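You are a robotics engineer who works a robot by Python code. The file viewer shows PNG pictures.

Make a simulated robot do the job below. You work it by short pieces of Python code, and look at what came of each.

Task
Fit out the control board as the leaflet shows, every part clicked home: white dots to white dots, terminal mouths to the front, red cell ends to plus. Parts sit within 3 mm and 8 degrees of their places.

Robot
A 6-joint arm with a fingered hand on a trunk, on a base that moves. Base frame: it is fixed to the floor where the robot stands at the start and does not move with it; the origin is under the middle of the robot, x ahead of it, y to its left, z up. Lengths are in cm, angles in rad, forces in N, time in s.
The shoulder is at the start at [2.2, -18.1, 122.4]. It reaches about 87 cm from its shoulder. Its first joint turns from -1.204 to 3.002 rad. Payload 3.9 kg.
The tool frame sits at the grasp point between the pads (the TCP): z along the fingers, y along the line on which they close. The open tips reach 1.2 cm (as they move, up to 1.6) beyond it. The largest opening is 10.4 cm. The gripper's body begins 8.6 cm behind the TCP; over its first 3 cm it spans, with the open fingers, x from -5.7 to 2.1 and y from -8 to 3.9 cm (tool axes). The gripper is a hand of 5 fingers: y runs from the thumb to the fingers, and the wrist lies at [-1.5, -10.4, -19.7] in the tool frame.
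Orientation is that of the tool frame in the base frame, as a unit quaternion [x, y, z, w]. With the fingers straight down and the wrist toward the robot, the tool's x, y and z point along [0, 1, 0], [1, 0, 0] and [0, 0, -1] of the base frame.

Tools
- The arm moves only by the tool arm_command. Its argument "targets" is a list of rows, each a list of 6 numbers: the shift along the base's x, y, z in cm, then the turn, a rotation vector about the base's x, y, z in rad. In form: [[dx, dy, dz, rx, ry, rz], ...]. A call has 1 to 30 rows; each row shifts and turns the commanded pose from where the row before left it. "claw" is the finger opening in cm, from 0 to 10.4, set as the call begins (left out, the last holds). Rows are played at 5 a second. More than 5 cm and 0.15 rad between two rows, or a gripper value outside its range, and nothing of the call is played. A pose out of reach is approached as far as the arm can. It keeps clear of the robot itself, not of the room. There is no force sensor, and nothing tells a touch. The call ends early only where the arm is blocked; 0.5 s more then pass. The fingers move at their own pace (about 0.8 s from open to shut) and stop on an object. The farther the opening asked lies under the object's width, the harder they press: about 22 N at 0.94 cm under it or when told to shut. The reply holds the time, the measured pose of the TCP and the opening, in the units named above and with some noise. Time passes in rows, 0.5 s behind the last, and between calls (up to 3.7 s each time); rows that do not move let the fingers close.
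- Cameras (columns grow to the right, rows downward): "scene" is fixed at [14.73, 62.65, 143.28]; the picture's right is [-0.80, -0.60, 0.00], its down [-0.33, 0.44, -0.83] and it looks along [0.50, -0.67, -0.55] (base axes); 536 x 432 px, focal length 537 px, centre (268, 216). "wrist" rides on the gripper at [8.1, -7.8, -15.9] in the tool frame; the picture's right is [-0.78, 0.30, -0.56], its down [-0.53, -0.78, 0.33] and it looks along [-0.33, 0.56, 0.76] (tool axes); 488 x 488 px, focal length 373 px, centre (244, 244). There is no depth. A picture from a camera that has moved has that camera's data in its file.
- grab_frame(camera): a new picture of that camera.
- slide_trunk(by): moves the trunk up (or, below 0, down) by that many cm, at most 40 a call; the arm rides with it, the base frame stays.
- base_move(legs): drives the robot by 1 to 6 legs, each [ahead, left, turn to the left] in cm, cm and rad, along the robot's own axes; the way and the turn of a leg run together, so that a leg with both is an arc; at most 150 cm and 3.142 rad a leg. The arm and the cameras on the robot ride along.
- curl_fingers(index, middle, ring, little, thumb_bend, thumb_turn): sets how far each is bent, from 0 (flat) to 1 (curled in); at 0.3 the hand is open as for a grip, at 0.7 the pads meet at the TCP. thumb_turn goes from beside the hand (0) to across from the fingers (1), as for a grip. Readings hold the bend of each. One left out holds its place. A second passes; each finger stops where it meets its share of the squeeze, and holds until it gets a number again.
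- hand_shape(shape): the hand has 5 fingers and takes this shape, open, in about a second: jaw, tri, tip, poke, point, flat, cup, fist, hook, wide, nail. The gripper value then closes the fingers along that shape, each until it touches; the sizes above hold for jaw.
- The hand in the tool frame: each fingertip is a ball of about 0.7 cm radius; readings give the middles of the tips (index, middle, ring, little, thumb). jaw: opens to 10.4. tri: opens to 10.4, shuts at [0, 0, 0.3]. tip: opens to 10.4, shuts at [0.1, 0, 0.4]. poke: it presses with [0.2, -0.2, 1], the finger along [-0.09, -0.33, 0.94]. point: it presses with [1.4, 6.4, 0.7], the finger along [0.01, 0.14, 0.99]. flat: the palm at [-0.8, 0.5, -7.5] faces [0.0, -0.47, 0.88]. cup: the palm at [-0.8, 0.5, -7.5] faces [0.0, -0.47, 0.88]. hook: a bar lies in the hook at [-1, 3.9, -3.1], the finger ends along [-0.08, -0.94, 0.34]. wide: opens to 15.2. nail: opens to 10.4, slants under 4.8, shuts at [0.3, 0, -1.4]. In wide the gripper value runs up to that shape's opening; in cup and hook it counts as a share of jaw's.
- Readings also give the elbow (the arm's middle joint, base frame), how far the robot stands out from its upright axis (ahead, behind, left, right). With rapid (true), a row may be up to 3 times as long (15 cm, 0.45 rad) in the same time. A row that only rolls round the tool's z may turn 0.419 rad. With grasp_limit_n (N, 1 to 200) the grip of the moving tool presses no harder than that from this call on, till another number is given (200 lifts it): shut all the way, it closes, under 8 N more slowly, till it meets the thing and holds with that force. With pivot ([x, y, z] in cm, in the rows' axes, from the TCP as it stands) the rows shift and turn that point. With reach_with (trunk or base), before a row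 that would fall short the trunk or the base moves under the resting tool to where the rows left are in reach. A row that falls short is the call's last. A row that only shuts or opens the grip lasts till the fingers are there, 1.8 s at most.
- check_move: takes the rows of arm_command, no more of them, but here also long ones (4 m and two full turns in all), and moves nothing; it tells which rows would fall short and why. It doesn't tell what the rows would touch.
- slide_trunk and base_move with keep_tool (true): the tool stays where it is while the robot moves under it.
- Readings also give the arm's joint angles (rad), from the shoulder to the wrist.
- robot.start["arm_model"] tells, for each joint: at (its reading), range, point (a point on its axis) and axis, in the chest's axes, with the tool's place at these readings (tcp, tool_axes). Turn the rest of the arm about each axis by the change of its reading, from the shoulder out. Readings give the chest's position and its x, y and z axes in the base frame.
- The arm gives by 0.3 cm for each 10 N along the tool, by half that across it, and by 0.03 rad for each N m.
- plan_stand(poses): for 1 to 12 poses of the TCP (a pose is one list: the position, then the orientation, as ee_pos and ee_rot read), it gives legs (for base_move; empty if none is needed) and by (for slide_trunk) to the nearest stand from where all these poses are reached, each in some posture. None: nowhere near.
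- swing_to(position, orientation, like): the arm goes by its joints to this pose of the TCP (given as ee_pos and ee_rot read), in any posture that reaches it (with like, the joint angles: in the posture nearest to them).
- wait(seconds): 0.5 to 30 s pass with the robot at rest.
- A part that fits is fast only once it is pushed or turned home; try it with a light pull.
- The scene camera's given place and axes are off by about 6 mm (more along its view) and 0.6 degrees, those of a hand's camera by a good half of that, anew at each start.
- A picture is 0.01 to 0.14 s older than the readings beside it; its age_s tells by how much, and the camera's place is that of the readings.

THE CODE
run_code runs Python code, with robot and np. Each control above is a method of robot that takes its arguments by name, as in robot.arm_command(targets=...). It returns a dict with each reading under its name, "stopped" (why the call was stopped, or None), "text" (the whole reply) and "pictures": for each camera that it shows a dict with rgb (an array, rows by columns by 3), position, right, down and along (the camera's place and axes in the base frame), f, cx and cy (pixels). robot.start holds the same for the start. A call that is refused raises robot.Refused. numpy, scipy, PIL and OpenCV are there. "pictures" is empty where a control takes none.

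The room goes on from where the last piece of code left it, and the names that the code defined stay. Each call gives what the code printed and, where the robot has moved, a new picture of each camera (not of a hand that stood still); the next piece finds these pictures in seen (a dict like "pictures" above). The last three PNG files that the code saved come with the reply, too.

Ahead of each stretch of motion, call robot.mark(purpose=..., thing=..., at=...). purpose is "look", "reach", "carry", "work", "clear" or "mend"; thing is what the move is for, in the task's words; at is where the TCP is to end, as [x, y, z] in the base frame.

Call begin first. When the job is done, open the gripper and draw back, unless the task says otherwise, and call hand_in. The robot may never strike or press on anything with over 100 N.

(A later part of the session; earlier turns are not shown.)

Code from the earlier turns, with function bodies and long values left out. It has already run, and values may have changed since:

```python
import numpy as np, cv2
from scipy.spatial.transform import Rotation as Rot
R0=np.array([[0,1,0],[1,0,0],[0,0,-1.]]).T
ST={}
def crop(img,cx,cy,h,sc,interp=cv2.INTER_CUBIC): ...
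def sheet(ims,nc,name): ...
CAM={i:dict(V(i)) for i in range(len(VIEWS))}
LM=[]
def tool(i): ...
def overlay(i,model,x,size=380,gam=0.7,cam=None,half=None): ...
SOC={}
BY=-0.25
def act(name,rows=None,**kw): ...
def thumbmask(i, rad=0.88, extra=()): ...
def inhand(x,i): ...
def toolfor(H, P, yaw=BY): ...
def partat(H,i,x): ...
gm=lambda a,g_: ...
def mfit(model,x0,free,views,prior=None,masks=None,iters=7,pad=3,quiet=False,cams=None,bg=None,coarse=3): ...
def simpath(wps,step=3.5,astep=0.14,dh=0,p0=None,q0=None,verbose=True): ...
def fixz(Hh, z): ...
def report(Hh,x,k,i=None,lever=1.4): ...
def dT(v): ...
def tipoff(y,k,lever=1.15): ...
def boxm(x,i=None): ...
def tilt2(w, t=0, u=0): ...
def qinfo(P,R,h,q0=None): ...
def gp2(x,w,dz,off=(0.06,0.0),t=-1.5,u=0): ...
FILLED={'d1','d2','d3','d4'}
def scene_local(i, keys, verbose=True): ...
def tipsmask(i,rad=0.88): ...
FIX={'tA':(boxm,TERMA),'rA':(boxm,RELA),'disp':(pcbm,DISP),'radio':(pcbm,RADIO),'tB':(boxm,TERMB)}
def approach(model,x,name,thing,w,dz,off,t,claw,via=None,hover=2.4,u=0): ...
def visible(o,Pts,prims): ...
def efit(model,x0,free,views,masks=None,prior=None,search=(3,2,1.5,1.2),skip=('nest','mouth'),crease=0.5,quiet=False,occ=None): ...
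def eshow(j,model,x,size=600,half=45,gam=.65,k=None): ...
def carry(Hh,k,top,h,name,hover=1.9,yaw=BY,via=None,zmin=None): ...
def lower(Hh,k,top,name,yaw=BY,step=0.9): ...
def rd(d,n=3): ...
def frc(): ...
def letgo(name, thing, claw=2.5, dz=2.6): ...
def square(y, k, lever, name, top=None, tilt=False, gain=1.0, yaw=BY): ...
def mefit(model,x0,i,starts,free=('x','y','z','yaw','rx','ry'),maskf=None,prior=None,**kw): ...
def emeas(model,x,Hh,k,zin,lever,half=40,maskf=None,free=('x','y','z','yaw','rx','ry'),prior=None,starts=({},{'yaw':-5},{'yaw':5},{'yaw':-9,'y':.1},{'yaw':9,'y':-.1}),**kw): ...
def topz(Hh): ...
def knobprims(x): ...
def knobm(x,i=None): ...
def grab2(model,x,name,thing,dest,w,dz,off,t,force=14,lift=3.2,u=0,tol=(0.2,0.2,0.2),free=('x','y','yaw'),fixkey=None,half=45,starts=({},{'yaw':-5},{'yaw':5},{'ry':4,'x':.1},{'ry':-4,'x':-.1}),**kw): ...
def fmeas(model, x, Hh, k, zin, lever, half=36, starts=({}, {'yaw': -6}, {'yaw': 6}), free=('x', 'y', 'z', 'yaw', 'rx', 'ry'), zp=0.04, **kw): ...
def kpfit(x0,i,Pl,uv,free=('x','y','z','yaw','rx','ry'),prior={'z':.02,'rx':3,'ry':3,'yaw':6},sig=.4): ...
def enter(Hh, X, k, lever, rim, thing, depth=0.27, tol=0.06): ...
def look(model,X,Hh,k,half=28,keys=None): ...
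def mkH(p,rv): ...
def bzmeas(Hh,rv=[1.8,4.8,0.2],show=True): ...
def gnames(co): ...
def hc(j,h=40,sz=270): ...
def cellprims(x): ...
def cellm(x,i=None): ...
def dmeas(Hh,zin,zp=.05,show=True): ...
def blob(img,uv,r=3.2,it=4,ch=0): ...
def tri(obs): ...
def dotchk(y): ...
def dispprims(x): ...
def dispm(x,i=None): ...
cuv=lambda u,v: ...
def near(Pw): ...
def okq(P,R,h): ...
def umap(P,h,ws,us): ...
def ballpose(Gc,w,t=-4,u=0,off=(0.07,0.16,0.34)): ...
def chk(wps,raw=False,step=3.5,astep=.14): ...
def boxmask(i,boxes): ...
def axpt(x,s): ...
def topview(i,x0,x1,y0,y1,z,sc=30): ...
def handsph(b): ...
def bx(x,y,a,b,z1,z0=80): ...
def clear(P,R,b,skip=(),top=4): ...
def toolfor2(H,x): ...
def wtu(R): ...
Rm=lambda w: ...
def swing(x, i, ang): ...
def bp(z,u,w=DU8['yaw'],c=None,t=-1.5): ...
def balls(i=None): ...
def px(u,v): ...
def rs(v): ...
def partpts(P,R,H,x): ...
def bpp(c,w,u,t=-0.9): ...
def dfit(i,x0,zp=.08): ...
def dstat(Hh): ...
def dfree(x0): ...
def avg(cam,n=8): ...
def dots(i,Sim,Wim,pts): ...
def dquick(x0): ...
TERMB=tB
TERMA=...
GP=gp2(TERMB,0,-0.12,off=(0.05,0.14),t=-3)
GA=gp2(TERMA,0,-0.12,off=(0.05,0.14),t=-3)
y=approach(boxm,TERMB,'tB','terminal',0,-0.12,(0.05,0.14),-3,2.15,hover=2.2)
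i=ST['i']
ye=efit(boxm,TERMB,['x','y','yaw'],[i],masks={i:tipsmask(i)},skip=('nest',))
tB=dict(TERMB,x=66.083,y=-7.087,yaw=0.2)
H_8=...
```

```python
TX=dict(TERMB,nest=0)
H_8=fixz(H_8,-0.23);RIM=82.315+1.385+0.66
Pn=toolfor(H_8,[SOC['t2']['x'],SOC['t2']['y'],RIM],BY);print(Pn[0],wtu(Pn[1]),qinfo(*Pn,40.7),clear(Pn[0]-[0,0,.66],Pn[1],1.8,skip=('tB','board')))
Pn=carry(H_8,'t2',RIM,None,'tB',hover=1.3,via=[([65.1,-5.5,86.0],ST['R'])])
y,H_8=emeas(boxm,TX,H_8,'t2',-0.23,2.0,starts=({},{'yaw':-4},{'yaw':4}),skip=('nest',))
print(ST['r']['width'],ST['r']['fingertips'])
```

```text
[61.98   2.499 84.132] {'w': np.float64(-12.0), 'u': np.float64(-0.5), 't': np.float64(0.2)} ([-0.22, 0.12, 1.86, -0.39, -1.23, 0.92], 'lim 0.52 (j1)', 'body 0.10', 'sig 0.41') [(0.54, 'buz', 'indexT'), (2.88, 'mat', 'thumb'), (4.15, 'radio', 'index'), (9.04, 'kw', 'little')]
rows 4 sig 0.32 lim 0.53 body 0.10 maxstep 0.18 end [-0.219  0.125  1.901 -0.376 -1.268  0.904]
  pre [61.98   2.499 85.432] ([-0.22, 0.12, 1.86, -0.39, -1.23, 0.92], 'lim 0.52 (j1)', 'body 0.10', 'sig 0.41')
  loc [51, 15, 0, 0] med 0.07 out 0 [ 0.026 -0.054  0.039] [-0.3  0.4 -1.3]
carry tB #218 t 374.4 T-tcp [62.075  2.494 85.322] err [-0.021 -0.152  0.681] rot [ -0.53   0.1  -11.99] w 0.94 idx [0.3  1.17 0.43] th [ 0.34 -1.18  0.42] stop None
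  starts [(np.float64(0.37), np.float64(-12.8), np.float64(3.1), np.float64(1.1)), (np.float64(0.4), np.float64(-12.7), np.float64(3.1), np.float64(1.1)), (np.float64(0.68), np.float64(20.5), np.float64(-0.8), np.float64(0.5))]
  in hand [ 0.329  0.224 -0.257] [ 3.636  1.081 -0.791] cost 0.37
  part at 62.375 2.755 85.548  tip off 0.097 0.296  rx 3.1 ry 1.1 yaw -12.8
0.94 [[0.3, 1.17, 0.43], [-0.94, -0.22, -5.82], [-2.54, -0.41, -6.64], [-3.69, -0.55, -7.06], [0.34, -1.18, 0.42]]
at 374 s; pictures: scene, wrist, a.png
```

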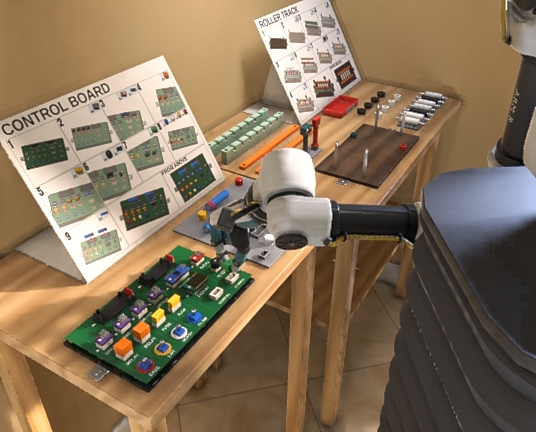

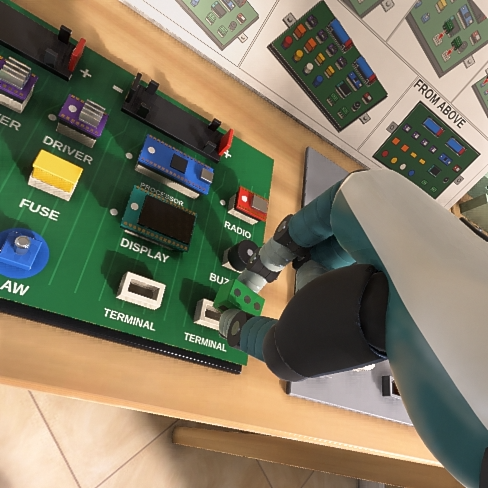

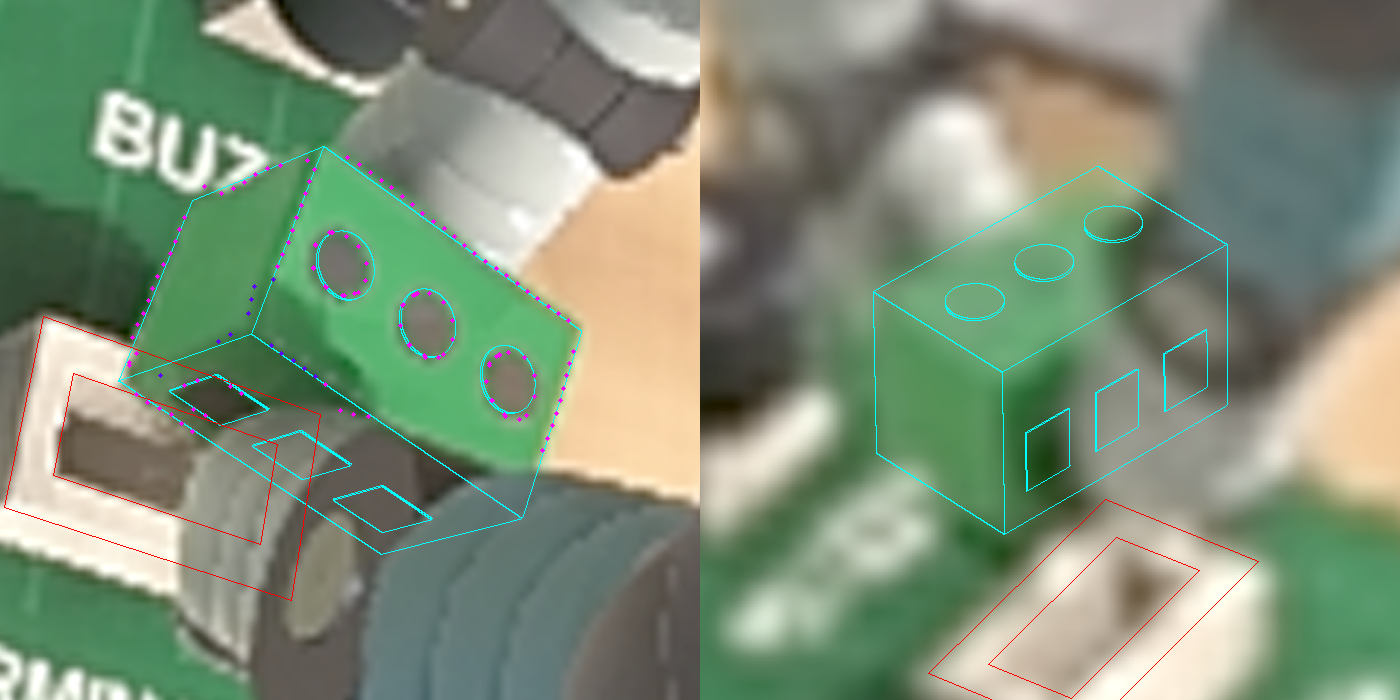

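```python
lower(H_8,'t2',RIM+0.25,'lower tB')
y,H_8=emeas(boxm,TX,H_8,'t2',-0.23,2.0,starts=({},{'yaw':-4},{'yaw':5},{'yaw':10,'y':-.15}),skip=('nest',))
print(ST['r']['width'],ST['r']['fingertips'])
```

```text
loc [42, 12, 0, 0] med 0.06 out 0 [ 0.037  0.054 -0.017] [0.6 0.5 0.3]
lower tB #219 t 375.9 T-tcp [62.122  2.24  84.501] err [ 0.069 -0.154  0.786] rot [-3.61 -1.16  0.41] w 0.93 idx [0.3  1.17 0.43] th [ 0.34 -1.18  0.42] stop None
  starts [(np.float64(0.36), np.float64(-0.3), np.float64(-0.5), np.float64(-0.9)), (np.float64(0.37), np.float64(-0.4), np.float64(-0.4), np.float64(-1.0)), (np.float64(0.37), np.float64(-0.2), np.float64(-0.3), np.float64(-1.1)), (np.float64(0.4), np.float64(-0.0), np.float64(-0.3), np.float64(-1.0))]
  in hand [ 0.32   0.225 -0.252] [ 3.144  0.243 -0.703] cost 0.36
  part at 62.351 2.564 84.716  tip off 0.120 -0.025  rx -0.5 ry -0.9 yaw -0.3
0.93 [[0.3, 1.17, 0.43], [-0.94, -0.22, -5.82], [-2.54, -0.41, -6.64], [-3.69, -0.55, -7.06], [0.34, -1.18, 0.42]]
at 376 s; pictures: scene, wrist, a.png
```

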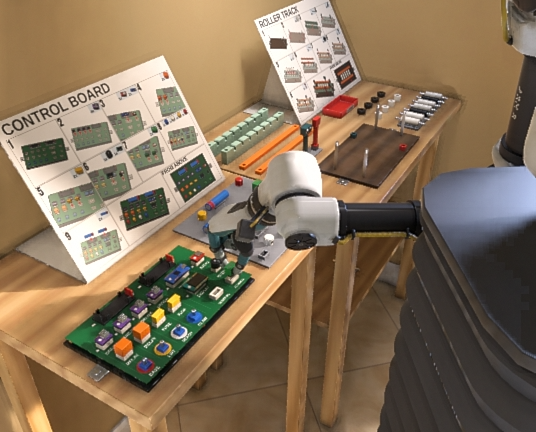

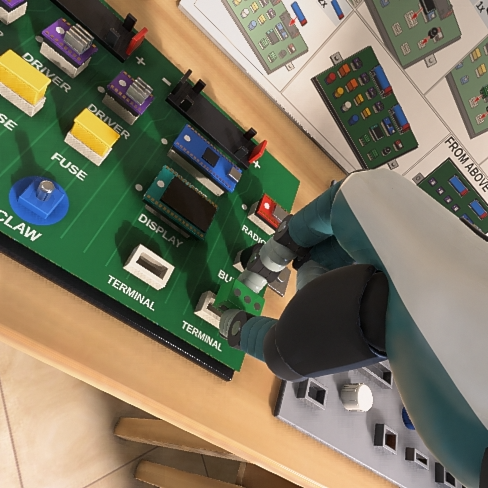

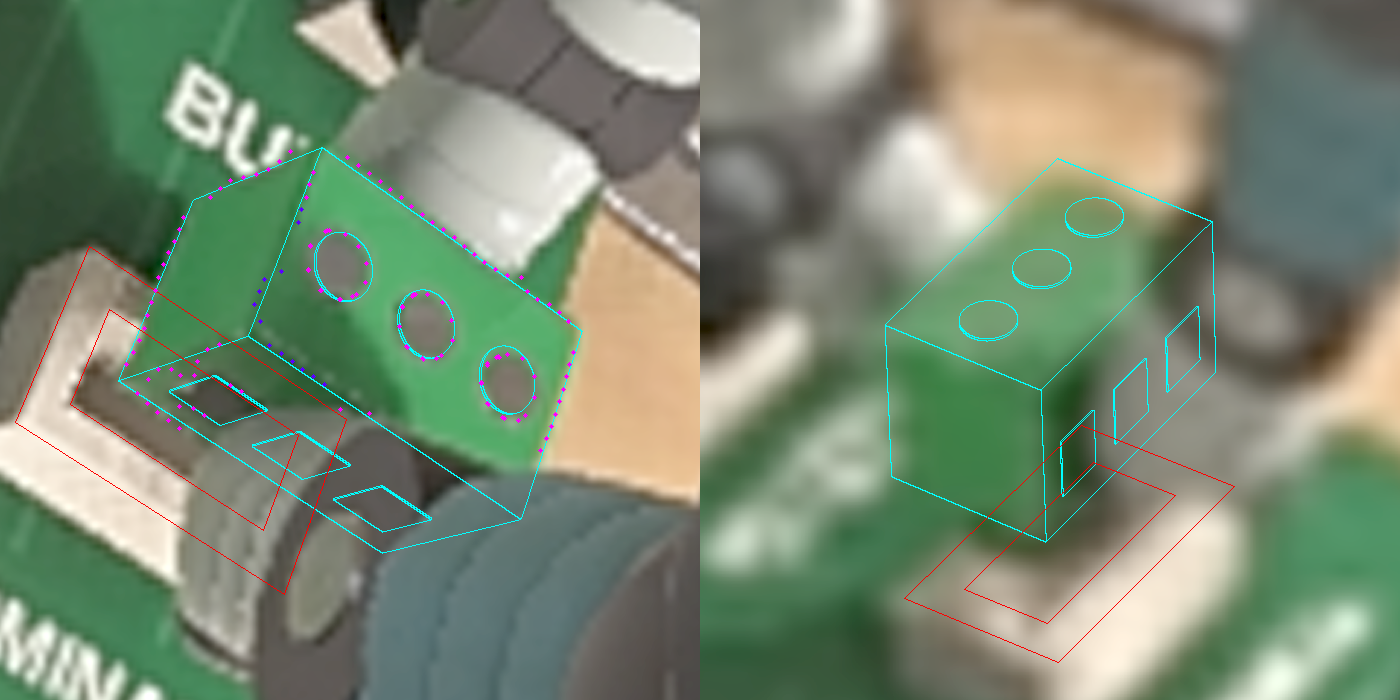

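```python
def enter2(Hh,X,k,lever,rim,thing,bias=(0.03,0.0),depth=0.27,tol=0.07):
    yp=partat(Hh,ST['i'],X);e=tipoff(yp,k,lever)-bias
    if yp['z']-rim>0.2 or np.abs(e).max()>tol*.7:
        act('centre',[dT([-e[0],-e[1],min(0,rim+0.14-yp['z'])]),[0.]*6]);yp=partat(Hh,ST['i'],X);e=tipoff(yp,k,lever)-bias;print('  off',e,'top',yp['z'],ST['r']['fingertips'][0],ST['r']['fingertips'][4])
    ST['ez']=ST['p'][2]-ST['cp'][2]
    if np.abs(e).max()>tol:return False
    robot.mark(purpose='work',thing=thing,at=(ST['p']+[0,0,rim-0.66-yp['z']]).tolist());d=yp['z']-rim+depth
    act('into mouth',[dT([-e[0]*.5,-e[1]*.5,-d*.4]),[0,0,-d*.35,0,0,0],[0,0,-d*.25,0,0,0],[0.]*6]);yp=partat(Hh,ST['i'],X)
    print('  top %.3f below rim contact %.3f F %.1f'%(yp['z'],rim-yp['z'],frc()),tipoff(yp,k,lever));return True
ok=enter2(H_8,TX,'t2',2.0,RIM,'terminal');print(ok)
y,H_8b=emeas(boxm,TX,H_8,'t2',-0.23,2.0,starts=({},{'yaw':-4},{'yaw':5}),skip=('nest',))
print(ST['r']['width'],ST['r']['fingertips'])
```

```text
loc [42, 12, 0, 0] med 0.06 out 0 [-0.017 -0.033 -0.035] [-0.3  0.2 -1.2]
centre #220 t 376.4 T-tcp [61.884  2.392 84.264] err [-0.078 -0.026  0.764] rot [-3.52 -1.11  0.32] w 0.93 idx [0.3  1.17 0.43] th [ 0.34 -1.18  0.42] stop None
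  off [-0.148  0.13 ] top 84.47891648082829 [0.3, 1.17, 0.43] [0.34, -1.18, 0.42]
False
  starts [(np.float64(0.39), np.float64(-2.3), np.float64(-1.9), np.float64(-3.2)), (np.float64(0.39), np.float64(-2.4), np.float64(-1.9), np.float64(-3.2)), (np.float64(0.41), np.float64(-2.1), np.float64(-1.8), np.float64(-3.2))]
  in hand [ 0.323  0.205 -0.274] [ 1.567 -2.013 -2.75 ] cost 0.39
  part at 62.107 2.708 84.479  tip off -0.046 0.066  rx -1.9 ry -3.2 yaw -2.3
0.93 [[0.3, 1.17, 0.43], [-0.94, -0.22, -5.82], [-2.54, -0.41, -6.64], [-3.69, -0.55, -7.06], [0.34, -1.18, 0.42]]
at 376 s; pictures: scene, wrist, a.png
```

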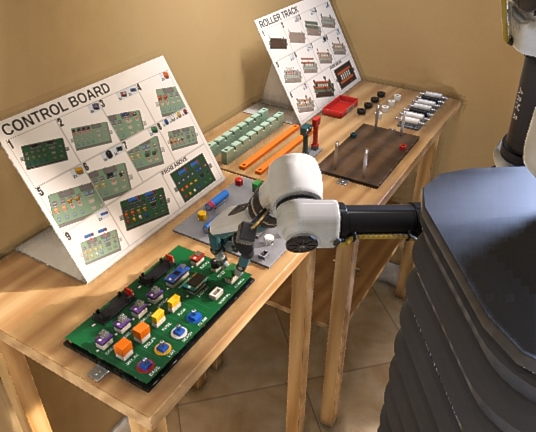

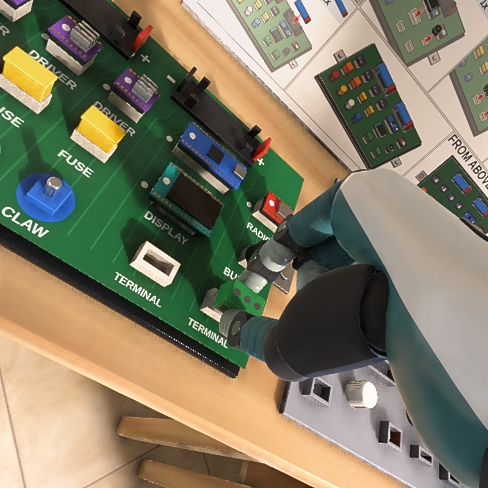

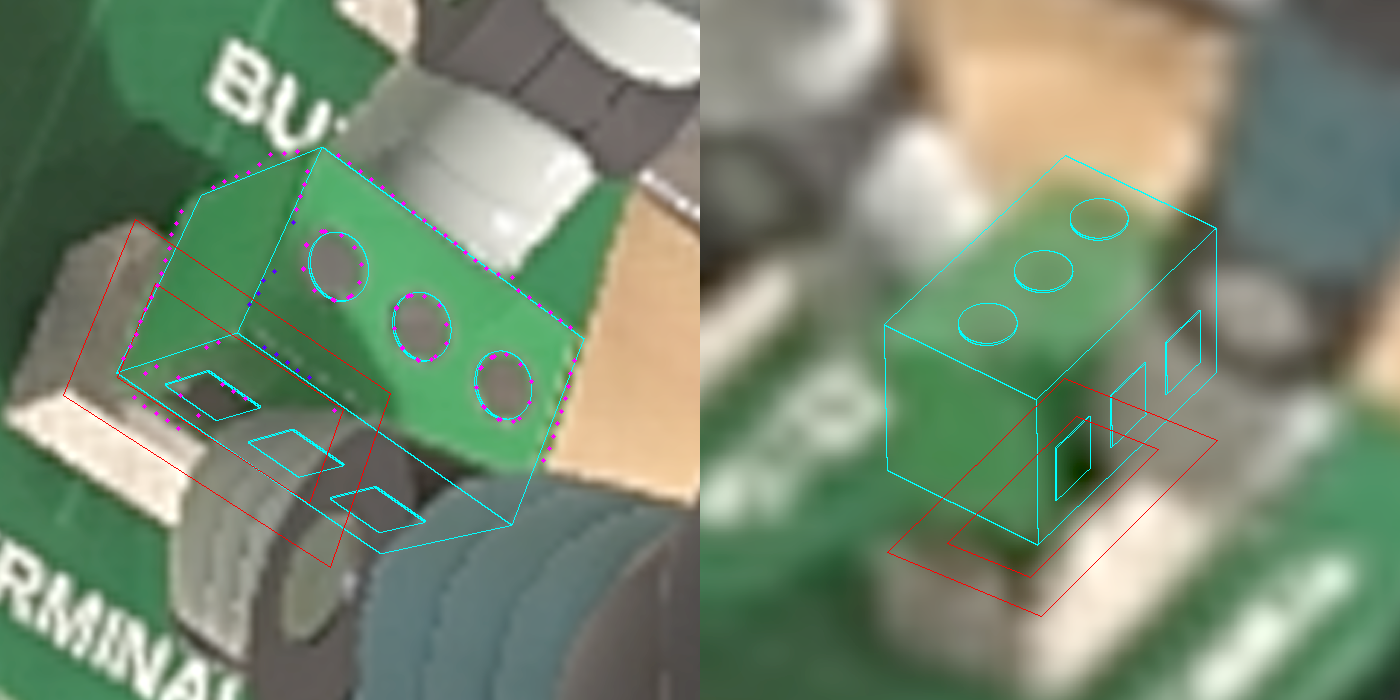

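```python
def cmpv(js,cx=240,cy=302,h=32,sc=7.5):
    ims=[gm(crop(CAM[j]['rgb'],cx,cy,h,sc),.7) for j in js]
    g=[cv2.cvtColor(a,cv2.COLOR_RGB2GRAY) for a in ims[-2:]]
    ims.append(np.dstack([g[0],g[1],g[1]]));sheet(ims,min(3,len(ims)),'a.png')
cmpv([219,220])
for j in (218,219,220):
    x0=partat(H_8,j,TX)
    ym=mfit(boxm,x0,['x','y','z','yaw','rx','ry'],[j],masks={j:tipsmask(j,.85)},prior={'z':.04,'rx':3,'ry':3},quiet=True);Hn=inhand(ym,j)
    print(j,Hn[0],np.degrees(Rot.from_matrix(R0@Hn[1]).as_rotvec()),tipoff(partat(fixz(Hn,-.23),j,TX),'t2',2.0))
```

```text
218 [ 0.246  0.243 -0.221] [8.53  1.927 1.464] [0.085 0.405]
219 [ 0.254  0.262 -0.214] [6.51  1.682 0.017] [0.085 0.046]
220 [ 0.359  0.161 -0.369] [ 1.692 -2.964  0.091] [-0.007  0.059]
at 376 s; pictures: a.png
```

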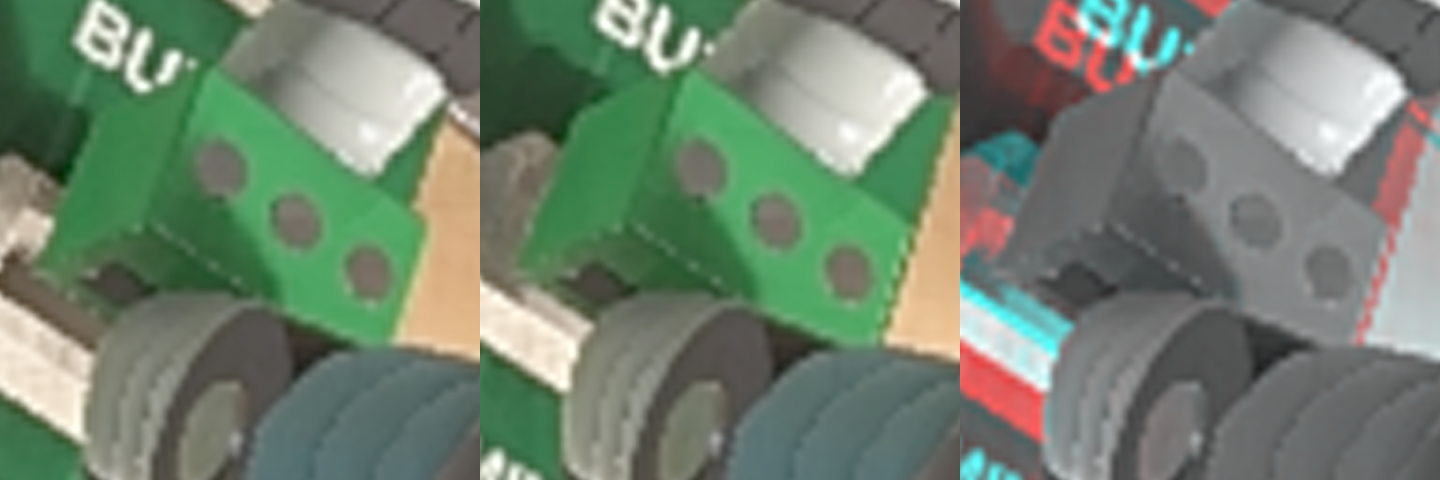

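```python
def H2x(H,X):
    e=Rot.from_matrix(R0@H[1]).as_euler('xyz',degrees=True);return dict(X,x=H[0][0],y=H[0][1],z=H[0][2],rx=e[0],ry=e[1],yaw=e[2])
def x2H(x):return np.array([x['x'],x['y'],x['z']]),R0.T@Rot.from_euler('xyz',[x['rx'],x['ry'],x['yaw']],degrees=True).as_matrix()
def held(model):
    def f(x,i):
        j=int(i[1:]) if isinstance(i,str) else i;p,Rt=tool(j);H=x2H(x);return p+Rt@H[0],Rt@H[1],model(x,i)[2]
    return f
def jfit(model,X,H,js,zin=None,zp=.03,free=('x','y','z','yaw','rx','ry'),**kw):
    x=H2x(H if zin is None else fixz(H,zin),X)
    y=efit(held(model),x,list(free),js,masks={j:thumbmask(j) for j in js},prior={'z':zp,'rx':3,'ry':3,'yaw':4},**kw);return x2H(y),y
Hj,yj=jfit(boxm,TX,H_8,[218,219,220],-0.23,skip=('nest',))
Hj2,yj2=jfit(boxm,TX,H_8b,[218,219,220],-0.23,skip=('nest',))
for H_ in(Hj,Hj2):print(report(H_,TX,'t2',lever=2.0) and '',report(fixz(H_,-.23),TX,'t2',lever=2.0) and '')
sheet([eshow(j,held(boxm),yj2,460,32) for j in(218,219,220)],3,'a.png')
```

```text
E: x=0.331(0.01) y=0.214(0.01) z=-0.270(0.03) yaw=-1.177(0.38) rx=2.897(0.43) ry=0.480(0.54) cost 0.40 n 409
  E: x=0.332(0.01) y=0.213(0.01) z=-0.271(0.03) yaw=-1.264(0.38) rx=2.801(0.43) ry=0.319(0.54) cost 0.40 n 408
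  part at 62.092 2.740 84.517  tip off -0.148 0.146  rx -0.6 ry -0.7 yaw -0.8
  part at 62.114 2.717 84.479  tip off -0.125 0.123  rx -0.6 ry -0.7 yaw -0.8
 
  part at 62.090 2.741 84.518  tip off -0.143 0.144  rx -0.7 ry -0.9 yaw -0.9
  part at 62.113 2.718 84.479  tip off -0.120 0.120  rx -0.7 ry -0.9 yaw -0.9
at 376 s; pictures: a.png
```

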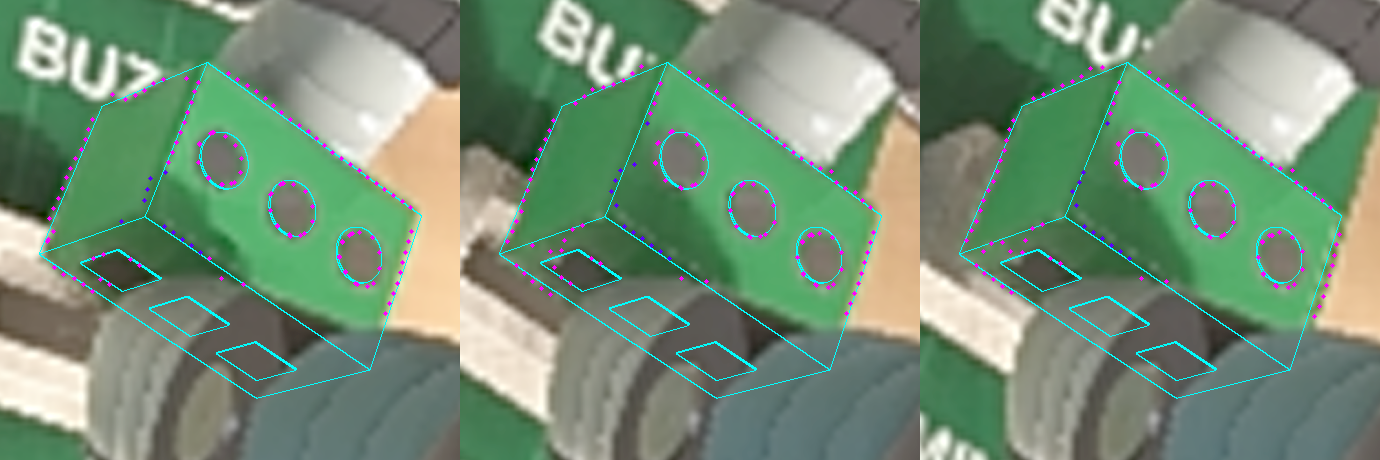

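```python
H_8=fixz(Hj,-0.24);ST['ez']=0.77
robot.mark(purpose='work',thing='terminal',at=(ST['p']+[0,0,-0.78]).tolist())
r=act('into mouth',[dT([0.1,-0.06,-0.03]),dT([0,0,-0.13]),dT([0,0,-0.13]),dT([0,0,-0.12]),[0.]*6])
yp=partat(H_8,ST['i'],TX);print('top %.3f below rim contact %.3f F %.1f'%(yp['z'],RIM-yp['z'],frc()),tipoff(yp,'t2',2.0),r['fingertips'])
cmpv([220,221])
```

```text
loc [40, 12, 0, 0] med 0.08 out 0 [ 0.076 -0.015 -0.042] [-1.3  0.5 -0.8]
into mouth #221 t 377.6 T-tcp [62.112  2.31  83.925] err [ 0.05  -0.048  0.836] rot [-3.55 -1.1   0.31] w 0.93 idx [0.3  1.17 0.43] th [ 0.34 -1.18  0.42] stop None
top 84.149 below rim contact 0.211 F 2.2 [0.097 0.046] [[0.3, 1.17, 0.43], [-0.94, -0.22, -5.82], [-2.54, -0.41, -6.64], [-3.69, -0.55, -7.06], [0.34, -1.18, 0.42]]
at 378 s; pictures: scene, wrist, a.png
```

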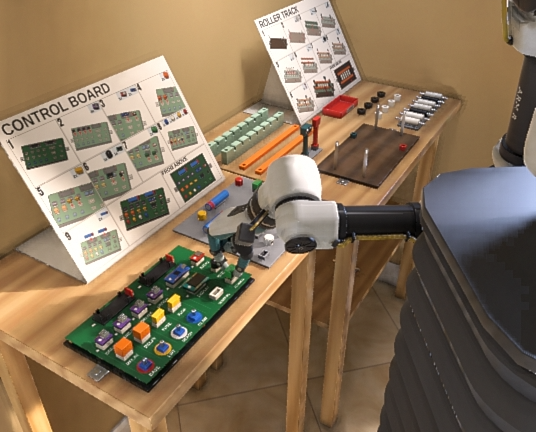

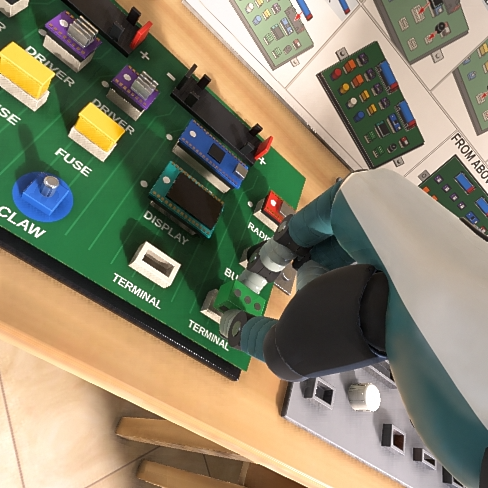

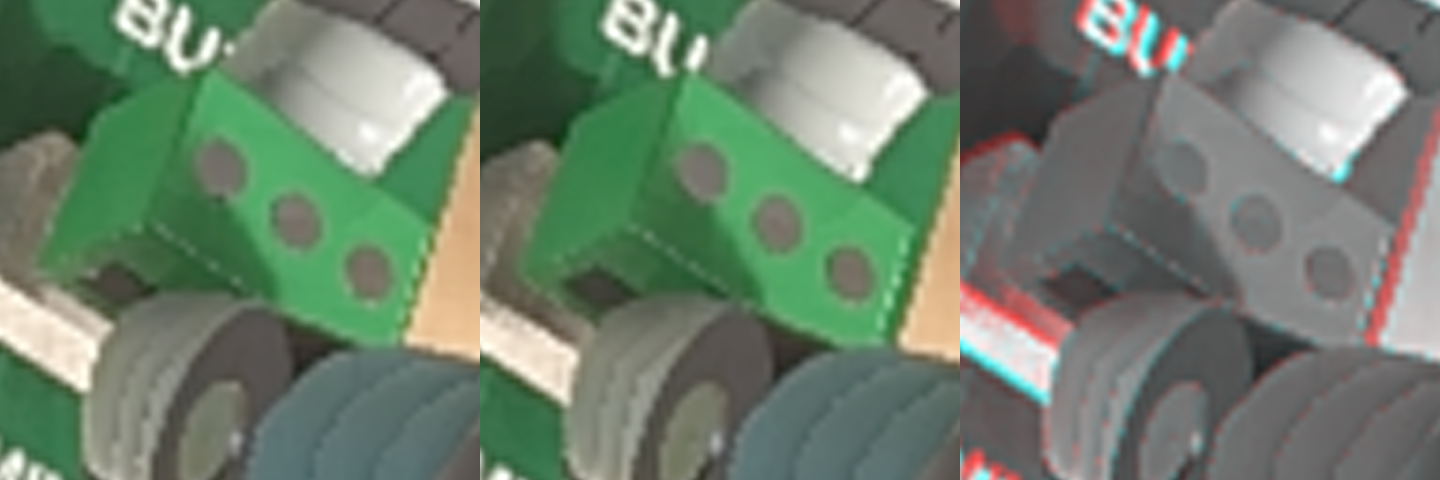

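```python
r=act('push',[[0.]*6,dT([-0.02,0,-0.3]),dT([-0.02,0,-0.3]),dT([-0.02,0,-0.3]),dT([0,0,-0.27]),[0.]*6],claw=0,grasp_limit_n=21)
yp=partat(H_8,ST['i'],TX);print('top %.3f below rim contact %.3f F %.1f'%(yp['z'],RIM-yp['z'],frc()),tipoff(yp,'t2',2.0),r['width'],r['fingertips'])
i=ST['i'];x0=dict(TX,x=SOC['t2']['x']+.03,y=SOC['t2']['y'],z=83.72,yaw=BY)
y=mefit(boxm,x0,i,({},{'z':.2},{'z':.4}),free=('z','yaw','rx','ry'),prior={'z':.4,'rx':4,'ry':4,'yaw':3},skip=('nest',));print(rd({k:y[k] for k in('x','y','z','yaw','rx','ry')}))
scene_local(i,['t1'],False)
sheet([eshow(i,boxm,y,700,40,k='t2'),eshow('S%d'%i,boxm,y,700,14,k='t2')],2,'a.png')
```

```text
loc [40, 13, 0, 0] med 0.07 out 0 [ 0.035  0.027 -0.008] [ 0.5 -0.6  0.5]
push #222 t 378.9 T-tcp [62.133  2.411 83.369] err [0.131 0.053 1.449] rot [-3.36 -1.52  0.36] w 0.94 idx [0.17 1.13 0.27] th [ 0.22 -1.08  0.23] stop None
top 83.596 below rim contact 0.764 F 22.6 [0.13  0.153] 0.94 [[0.17, 1.13, 0.27], [-0.82, -0.16, -5.83], [-2.54, -0.41, -6.64], [-3.69, -0.55, -7.06], [0.22, -1.08, 0.23]]
  starts [(np.float64(0.47), np.float64(-2.5), np.float64(-1.3), np.float64(-0.3)), (np.float64(0.47), np.float64(-2.5), np.float64(-1.2), np.float64(-0.3)), (np.float64(0.53), np.float64(-1.8), np.float64(-1.8), np.float64(-4.7))]
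{'x': 62.293, 'y': 2.573, 'z': 83.697, 'yaw': -2.48, 'rx': -1.263, 'ry': -0.334}
at 379 s; pictures: scene, wrist, a.png
```

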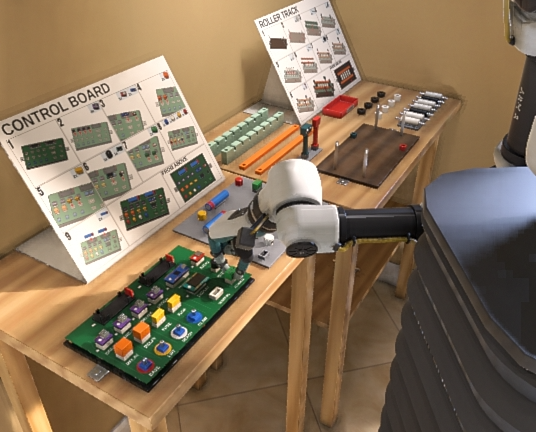

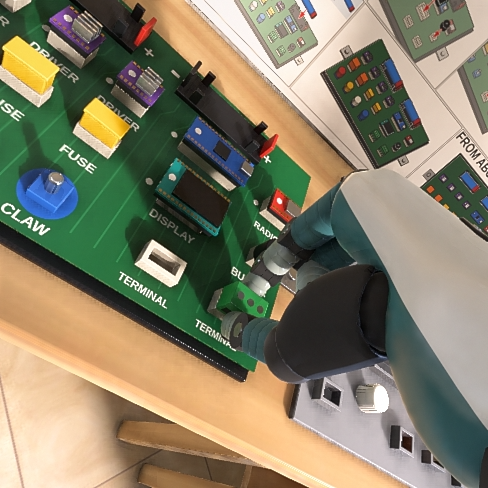

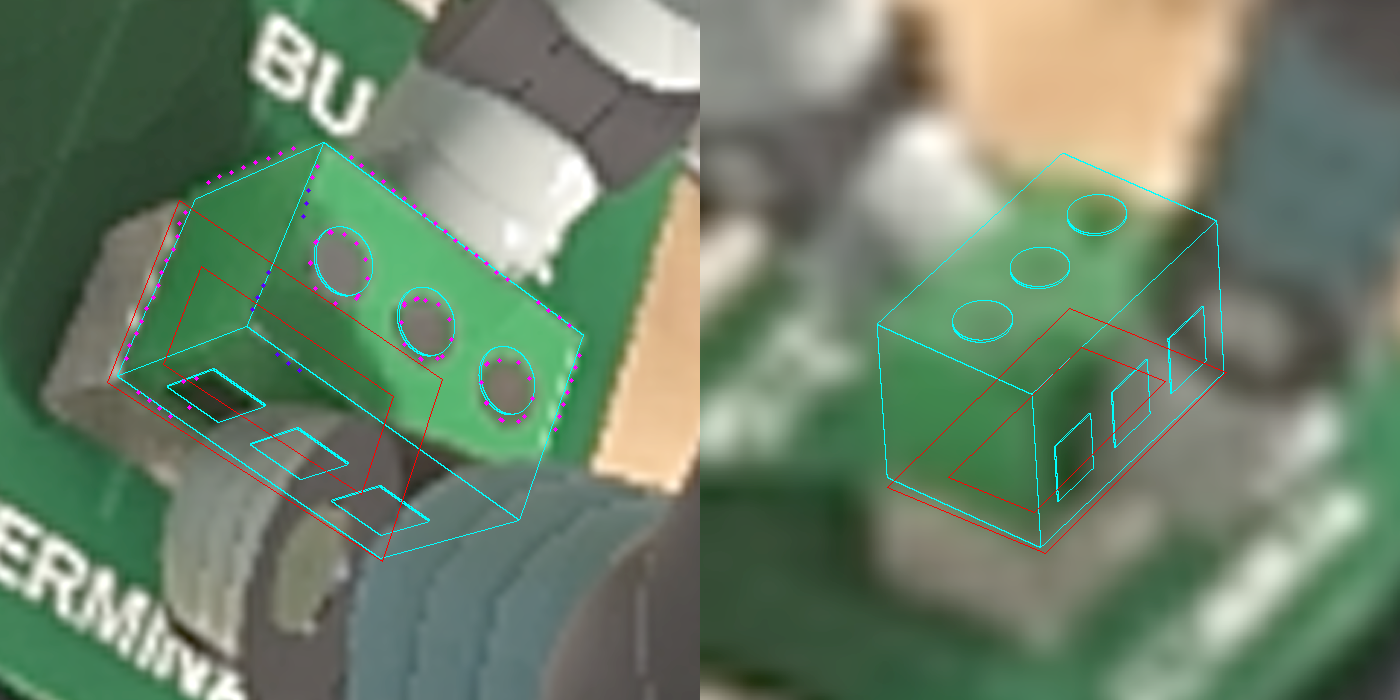

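```python
r=letgo('off tB','terminal',claw=2.15,dz=2.6)
i=ST['i'];y=efit(boxm,dict(y,rx=0,ry=0,yaw=BY),['x','y','z','yaw','rx','ry'],[i,i-1],masks={j:tipsmask(j) for j in(i,i-1)},skip=('nest',))
y2=efit(boxm,dict(x0),['z'],[i],masks={i:tipsmask(i)},skip=('nest',))
FILLED.add('t2')
sheet([eshow(i,boxm,y2,700,40,k='t2')],1,'a.png')
GA=gp2(TERMA,0,-0.12,off=(0.05,0.14),t=-3)
simpath([([66,-8,86.6],tilt2(0,-3,0)),(GA[0]+[0,0,2.2],GA[1]),GA]);print(chk([([66,-8,86.6],tilt2(0,-3,0)),(GA[0]+[0,0,2.2],GA[1]),GA]))
```

```text
loc [49, 15, 0, 0] med 0.05 out 0 [-0.075  0.03   0.013] [ 0.2 -1.7 -1.3]
off tB #223 t 381.4 T-tcp [61.99   2.294 85.883] err [-0.012 -0.065  0.744] rot [-3.56 -1.13  0.29] w 2.22 idx [-0.03  1.87  0.44] th [ 0.   -1.81  0.37] stop None
  E: x=62.178(0.03) y=2.630(0.02) z=83.840(0.04) yaw=-1.840(0.43) rx=-0.425(0.52) ry=-2.924(0.53) cost 0.28 n 217
  E: z=83.707(0.01) cost 0.46 n 161
rows 11 sig 0.14 lim 0.51 body 0.13 maxstep 0.21 end [-0.461  0.971  1.314  0.467 -0.38   0.872]
(11, 'every row is in reach')
at 381 s; pictures: scene, wrist, a.png
```

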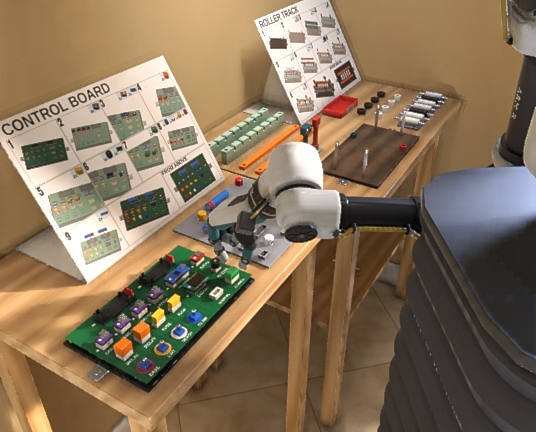

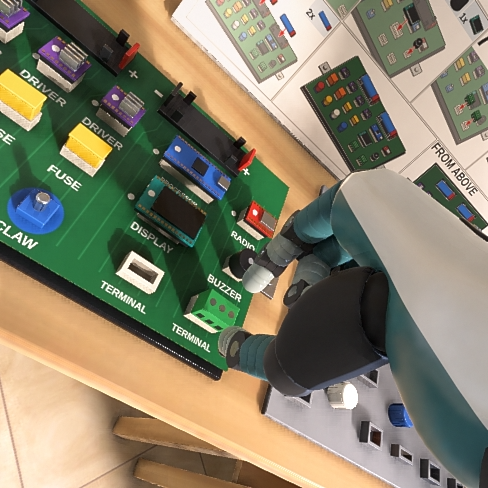

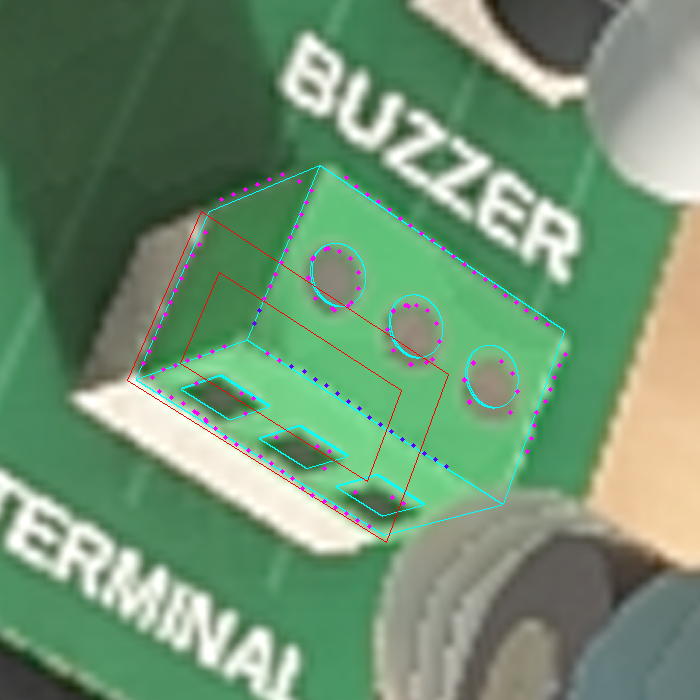

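```python
TERMA=dict(TERMA,z=TERMB['z'],yaw=0.3)
y=approach(boxm,TERMA,'tA','terminal',0,-0.12,(0.05,0.14),-3,2.15,via=[([65.5,-6.5,86.4],tilt2(0,-3,0))],hover=2.2)
i=ST['i'];ye=efit(boxm,TERMA,['x','y','yaw'],[i],masks={i:tipsmask(i)},skip=('nest',))
sheet([overlay(i,boxm,y,600,.6,half=50),eshow(i,boxm,ye,600,50)],2,'a.png');print(ST['r']['fingertips'])
```

```text
rows 11 sig 0.14 lim 0.52 body 0.13 maxstep 0.20 end [-0.461  0.971  1.314  0.467 -0.38   0.872]
  loc [24, 0, 1, 1] med 0.08 out 1 [ 0.107 -0.042 -0.008] [-0.6  0.2  0.8]
over tA #224 t 385.0 T-tcp [ 74.862 -26.528  84.611] err [-0.034 -0.141  0.673] rot [-0.01 -2.74 -0.21] w 2.25 idx [-0.03  1.87  0.44] th [ 0.   -1.81  0.37] stop None
x=75.042 y=-26.387 yaw=1.143 rms 8.7 [224]
  E: x=75.044(0.01) y=-26.383(0.01) yaw=0.430(0.60) cost 0.41 n 139
[[-0.03, 1.87, 0.44], [-0.83, -0.39, -4.77], [-2.54, -0.73, -5.5], [-3.55, -0.89, -6.19], [0.0, -1.81, 0.37]]
at 385 s; pictures: scene, wrist, a.png
```

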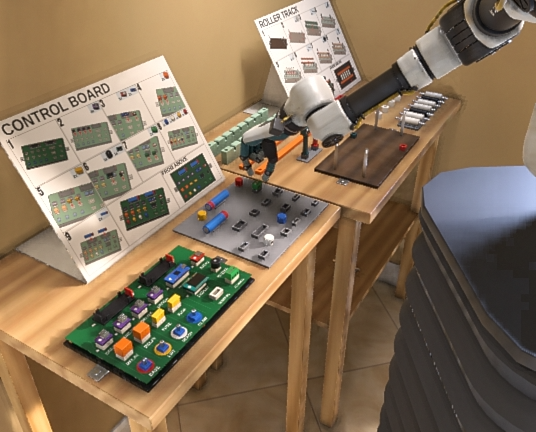

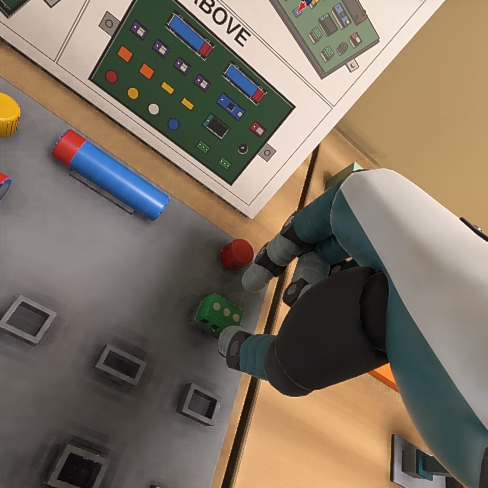

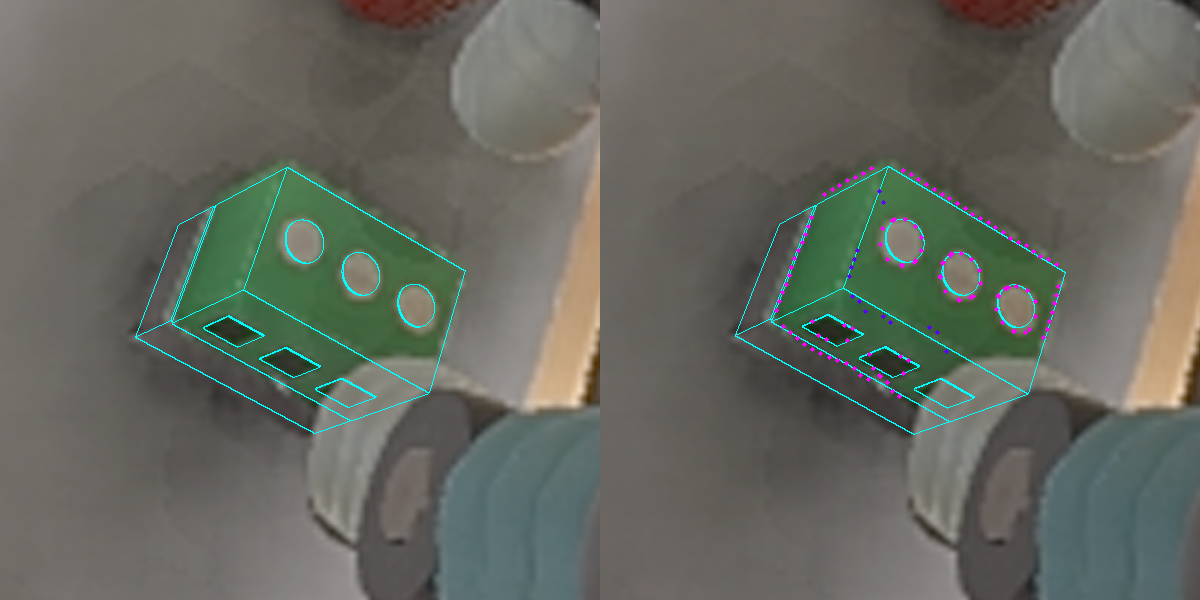

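```python
tA=dict(TERMA,x=75.04,y=-26.385,yaw=0.4)
H_9,got=grab2(boxm,tA,'tA','terminal',[SOC['t1']['x']-.14,SOC['t1']['y']-.05,83.6],0,-0.14,(0.1,0.17),-2,force=14,lift=3.2,skip=('nest',),starts=({},{'yaw':-6},{'yaw':6},{'yaw':11}))
print(ST['r']['width'],ST['r']['fingertips'])
```

```text
loc [19, 0, 1, 1] med 0.06 out 0 [-0.014 -0.002  0.043] [-1.2  0.2  1.5]
at tA #225 t 386.0 T-tcp [ 74.878 -26.295  82.522] err [-0.026  0.048  0.732] rot [-0.1  -2.28  0.35] w 2.25 idx [-0.03  1.87  0.44] th [ 0.   -1.81  0.37] stop None
  E: x=75.040(0.01) y=-26.384(0.01) yaw=1.026(0.51) cost 0.45 n 158
  grasp error in tool axes [-0.189 -0.01   0.06 ] got [-0.089  0.165 -0.08 ]
  loc [28, 0, 0, 1] med 0.05 out 0 [ 0.032 -0.049  0.016] [-0.9  0.5  0.7]
lift tA #226 t 388.0 T-tcp [ 74.803 -26.319  85.547] err [-0.101  0.025  0.556] rot [ 0.2  -2.15  0.33] w 1.15 idx [0.08 1.11 0.49] th [ 0.   -1.18  0.18] stop None
  starts [(np.float64(0.3), np.float64(1.8), np.float64(1.2), np.float64(-4.3)), (np.float64(0.31), np.float64(2.0), np.float64(1.3), np.float64(-4.3)), (np.float64(0.32), np.float64(1.7), np.float64(1.1), np.float64(-4.2)), (np.float64(0.34), np.float64(2.1), np.float64(1.3), np.float64(-4.3))]
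  in hand [-0.094  0.108 -0.109] [ 1.105 -2.09   1.509]
1.15 [[0.08, 1.11, 0.49], [-0.9, -0.29, -5.67], [-2.49, -0.7, -6.34], [-3.63, -0.66, -6.83], [0.0, -1.18, 0.18]]
at 388 s; pictures: scene, wrist, a.png
```

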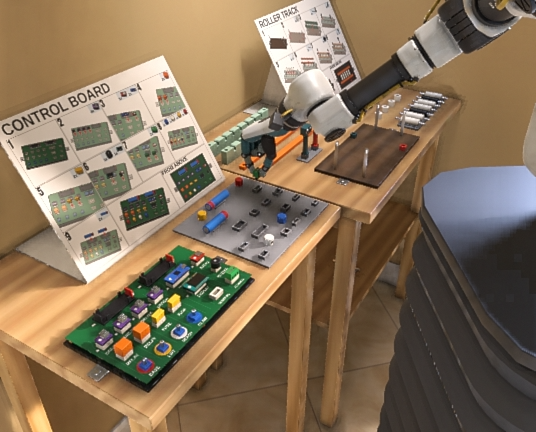

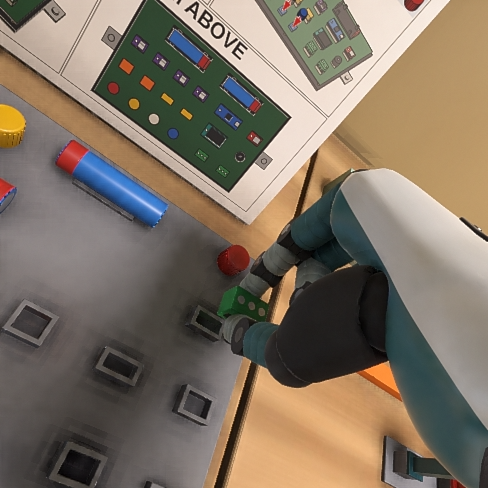

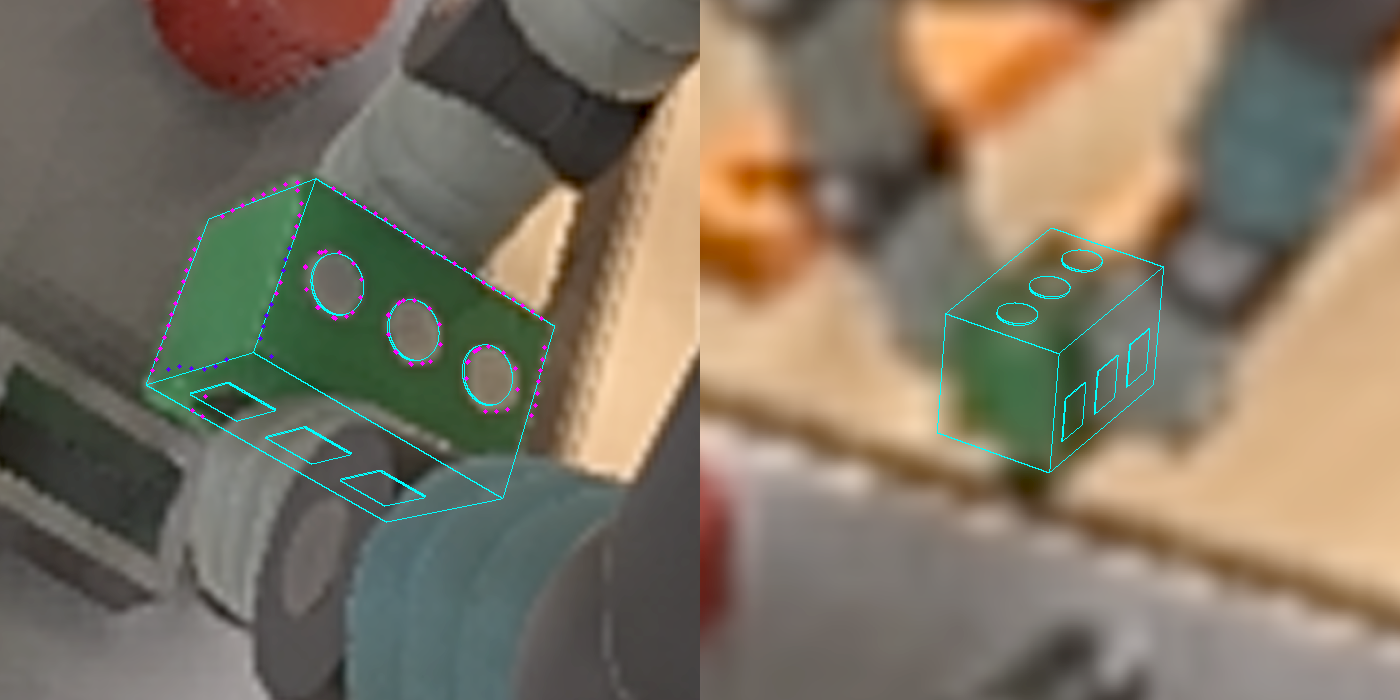

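```python
H_9=fixz(H_9,-0.10)
KP=dict(kr=(79.82,-26.38),ky=(78.85,-11.12),kw=(63.0,-11.03),kb=(64.43,-18.61));KS=dict(kr=(62.37,24.6),ky=(62.35,20.8),kw=(62.33,17.0),kb=(62.31,13.2))
for h_ in(40.7,46,50):
    for k in KP:
        print('h',h_,k,'pick',' '.join('%d(s%d,m%d)'%(w_,o[0]*100,o[1]*100) for w_ in range(-90,91,15) for o in [okq([*KP[k],81.8],tilt2(w_,-3,0),h_)] if o))
        print('         place',' '.join('%d(s%d,m%d)'%(w_,o[0]*100,o[1]*100) for w_ in range(-30,121,15) for o in [okq([*KS[k],83.9],tilt2(w_,-3,0),h_)] if o))
```

```text
h 40.7 kr pick -75(s17,m67) -60(s24,m75) -45(s27,m73) -30(s27,m75) -15(s22,m80) 0(s16,m86) 15(s13,m92) 30(s11,m74)
         place 75(s44,m10) 90(s43,m19) 105(s39,m25) 120(s33,m25)
h 40.7 ky pick -90(s15,m42) -75(s24,m49) -60(s31,m55) -45(s35,m53) -30(s38,m54) -15(s39,m55) 0(s33,m61) 15(s26,m68) 30(s22,m75) 45(s21,m83) 60(s17,m92)
         place 60(s42,m4) 75(s42,m16) 90(s43,m25) 105(s41,m32) 120(s35,m29)
h 40.7 kw pick -90(s39,m7) -75(s39,m21) -60(s38,m30) -45(s37,m34) -30(s35,m41) -15(s31,m50) 0(s25,m50) 15(s17,m41) 30(s11,m36) 75(s13,m52) 90(s19,m70)
         place 60(s40,m12) 75(s40,m22) 90(s42,m32) 105(s41,m38) 120(s36,m29)
h 40.7 kb pick -90(s32,m15) -75(s32,m30) -60(s31,m47) -45(s29,m59) -30(s25,m51) -15(s19,m37) 0(s10,m24) 75(s13,m46) 90(s17,m71)
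         place 45(s39,m13) 60(s37,m23) 75(s37,m32) 90(s39,m39) 105(s40,m45) 120(s36,m31)
h 46 kr pick -90(s10,m49) -75(s19,m66) -60(s24,m75) -45(s25,m79) -30(s23,m79) -15(s18,m69) 0(s11,m65) 30(s11,m78)
         place 60(s42,m5) 75(s42,m17) 90(s43,m26) 105(s41,m34) 120(s35,m35)
h 46 ky pick -90(s19,m35) -75(s27,m44) -60(s32,m55) -45(s35,m56) -30(s36,m59) -15(s35,m65) 0(s29,m72) 15(s22,m78) 30(s17,m84) 45(s18,m92) 60(s17,m93)
         place 60(s40,m12) 75(s40,m22) 90(s41,m33) 105(s41,m39) 120(s37,m35)
h 46 kw pick -75(s34,m18) -60(s33,m34) -45(s31,m44) -30(s29,m52) -15(s24,m43) 0(s17,m30) 90(s11,m43)
         place 45(s39,m12) 60(s38,m23) 75(s37,m32) 90(s38,m38) 105(s40,m46) 120(s37,m38)
h 46 kb pick -90(s26,m16) -75(s26,m31) -60(s24,m49) -45(s21,m45) -30(s16,m28) 90(s13,m31)
         place 30(s39,m12) 45(s37,m24) 60(s35,m35) 75(s34,m45) 90(s35,m50) 105(s36,m52) 120(s36,m43)
h 50 kr pick -90(s13,m56) -75(s20,m67) -60(s23,m82) -45(s22,m72) -30(s19,m58) -15(s13,m48) 30(s12,m51)
         place 60(s41,m10) 75(s40,m21) 90(s41,m32) 105(s41,m39) 120(s36,m40)
h 50 ky pick -90(s21,m31) -75(s27,m40) -60(s32,m53) -45(s33,m61) -30(s33,m67) -15(s30,m73) 0(s24,m71) 15(s17,m65) 30(s12,m64) 45(s13,m72) 60(s17,m90) 75(s11,m73)
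         place 45(s40,m9) 60(s39,m20) 75(s38,m30) 90(s38,m37) 105(s41,m45) 120(s37,m42)
h 50 kw pick -75(s29,m16) -60(s28,m33) -45(s27,m53) -30(s24,m43) -15(s19,m28) 0(s11,m12)
         place 30(s40,m9) 45(s38,m20) 60(s36,m32) 75(s35,m42) 90(s35,m48) 105(s37,m51) 120(s36,m47)
h 50 kb pick -90(s21,m21) -75(s20,m36) -60(s18,m43) -45(s14,m26)
         place 15(s39,m9) 30(s38,m20) 45(s35,m32) 60(s33,m45) 75(s31,m55) 90(s31,m61) 105(s33,m62) 120(s33,m54)
at 388 s; pictures: none, as the robot has not moved
```

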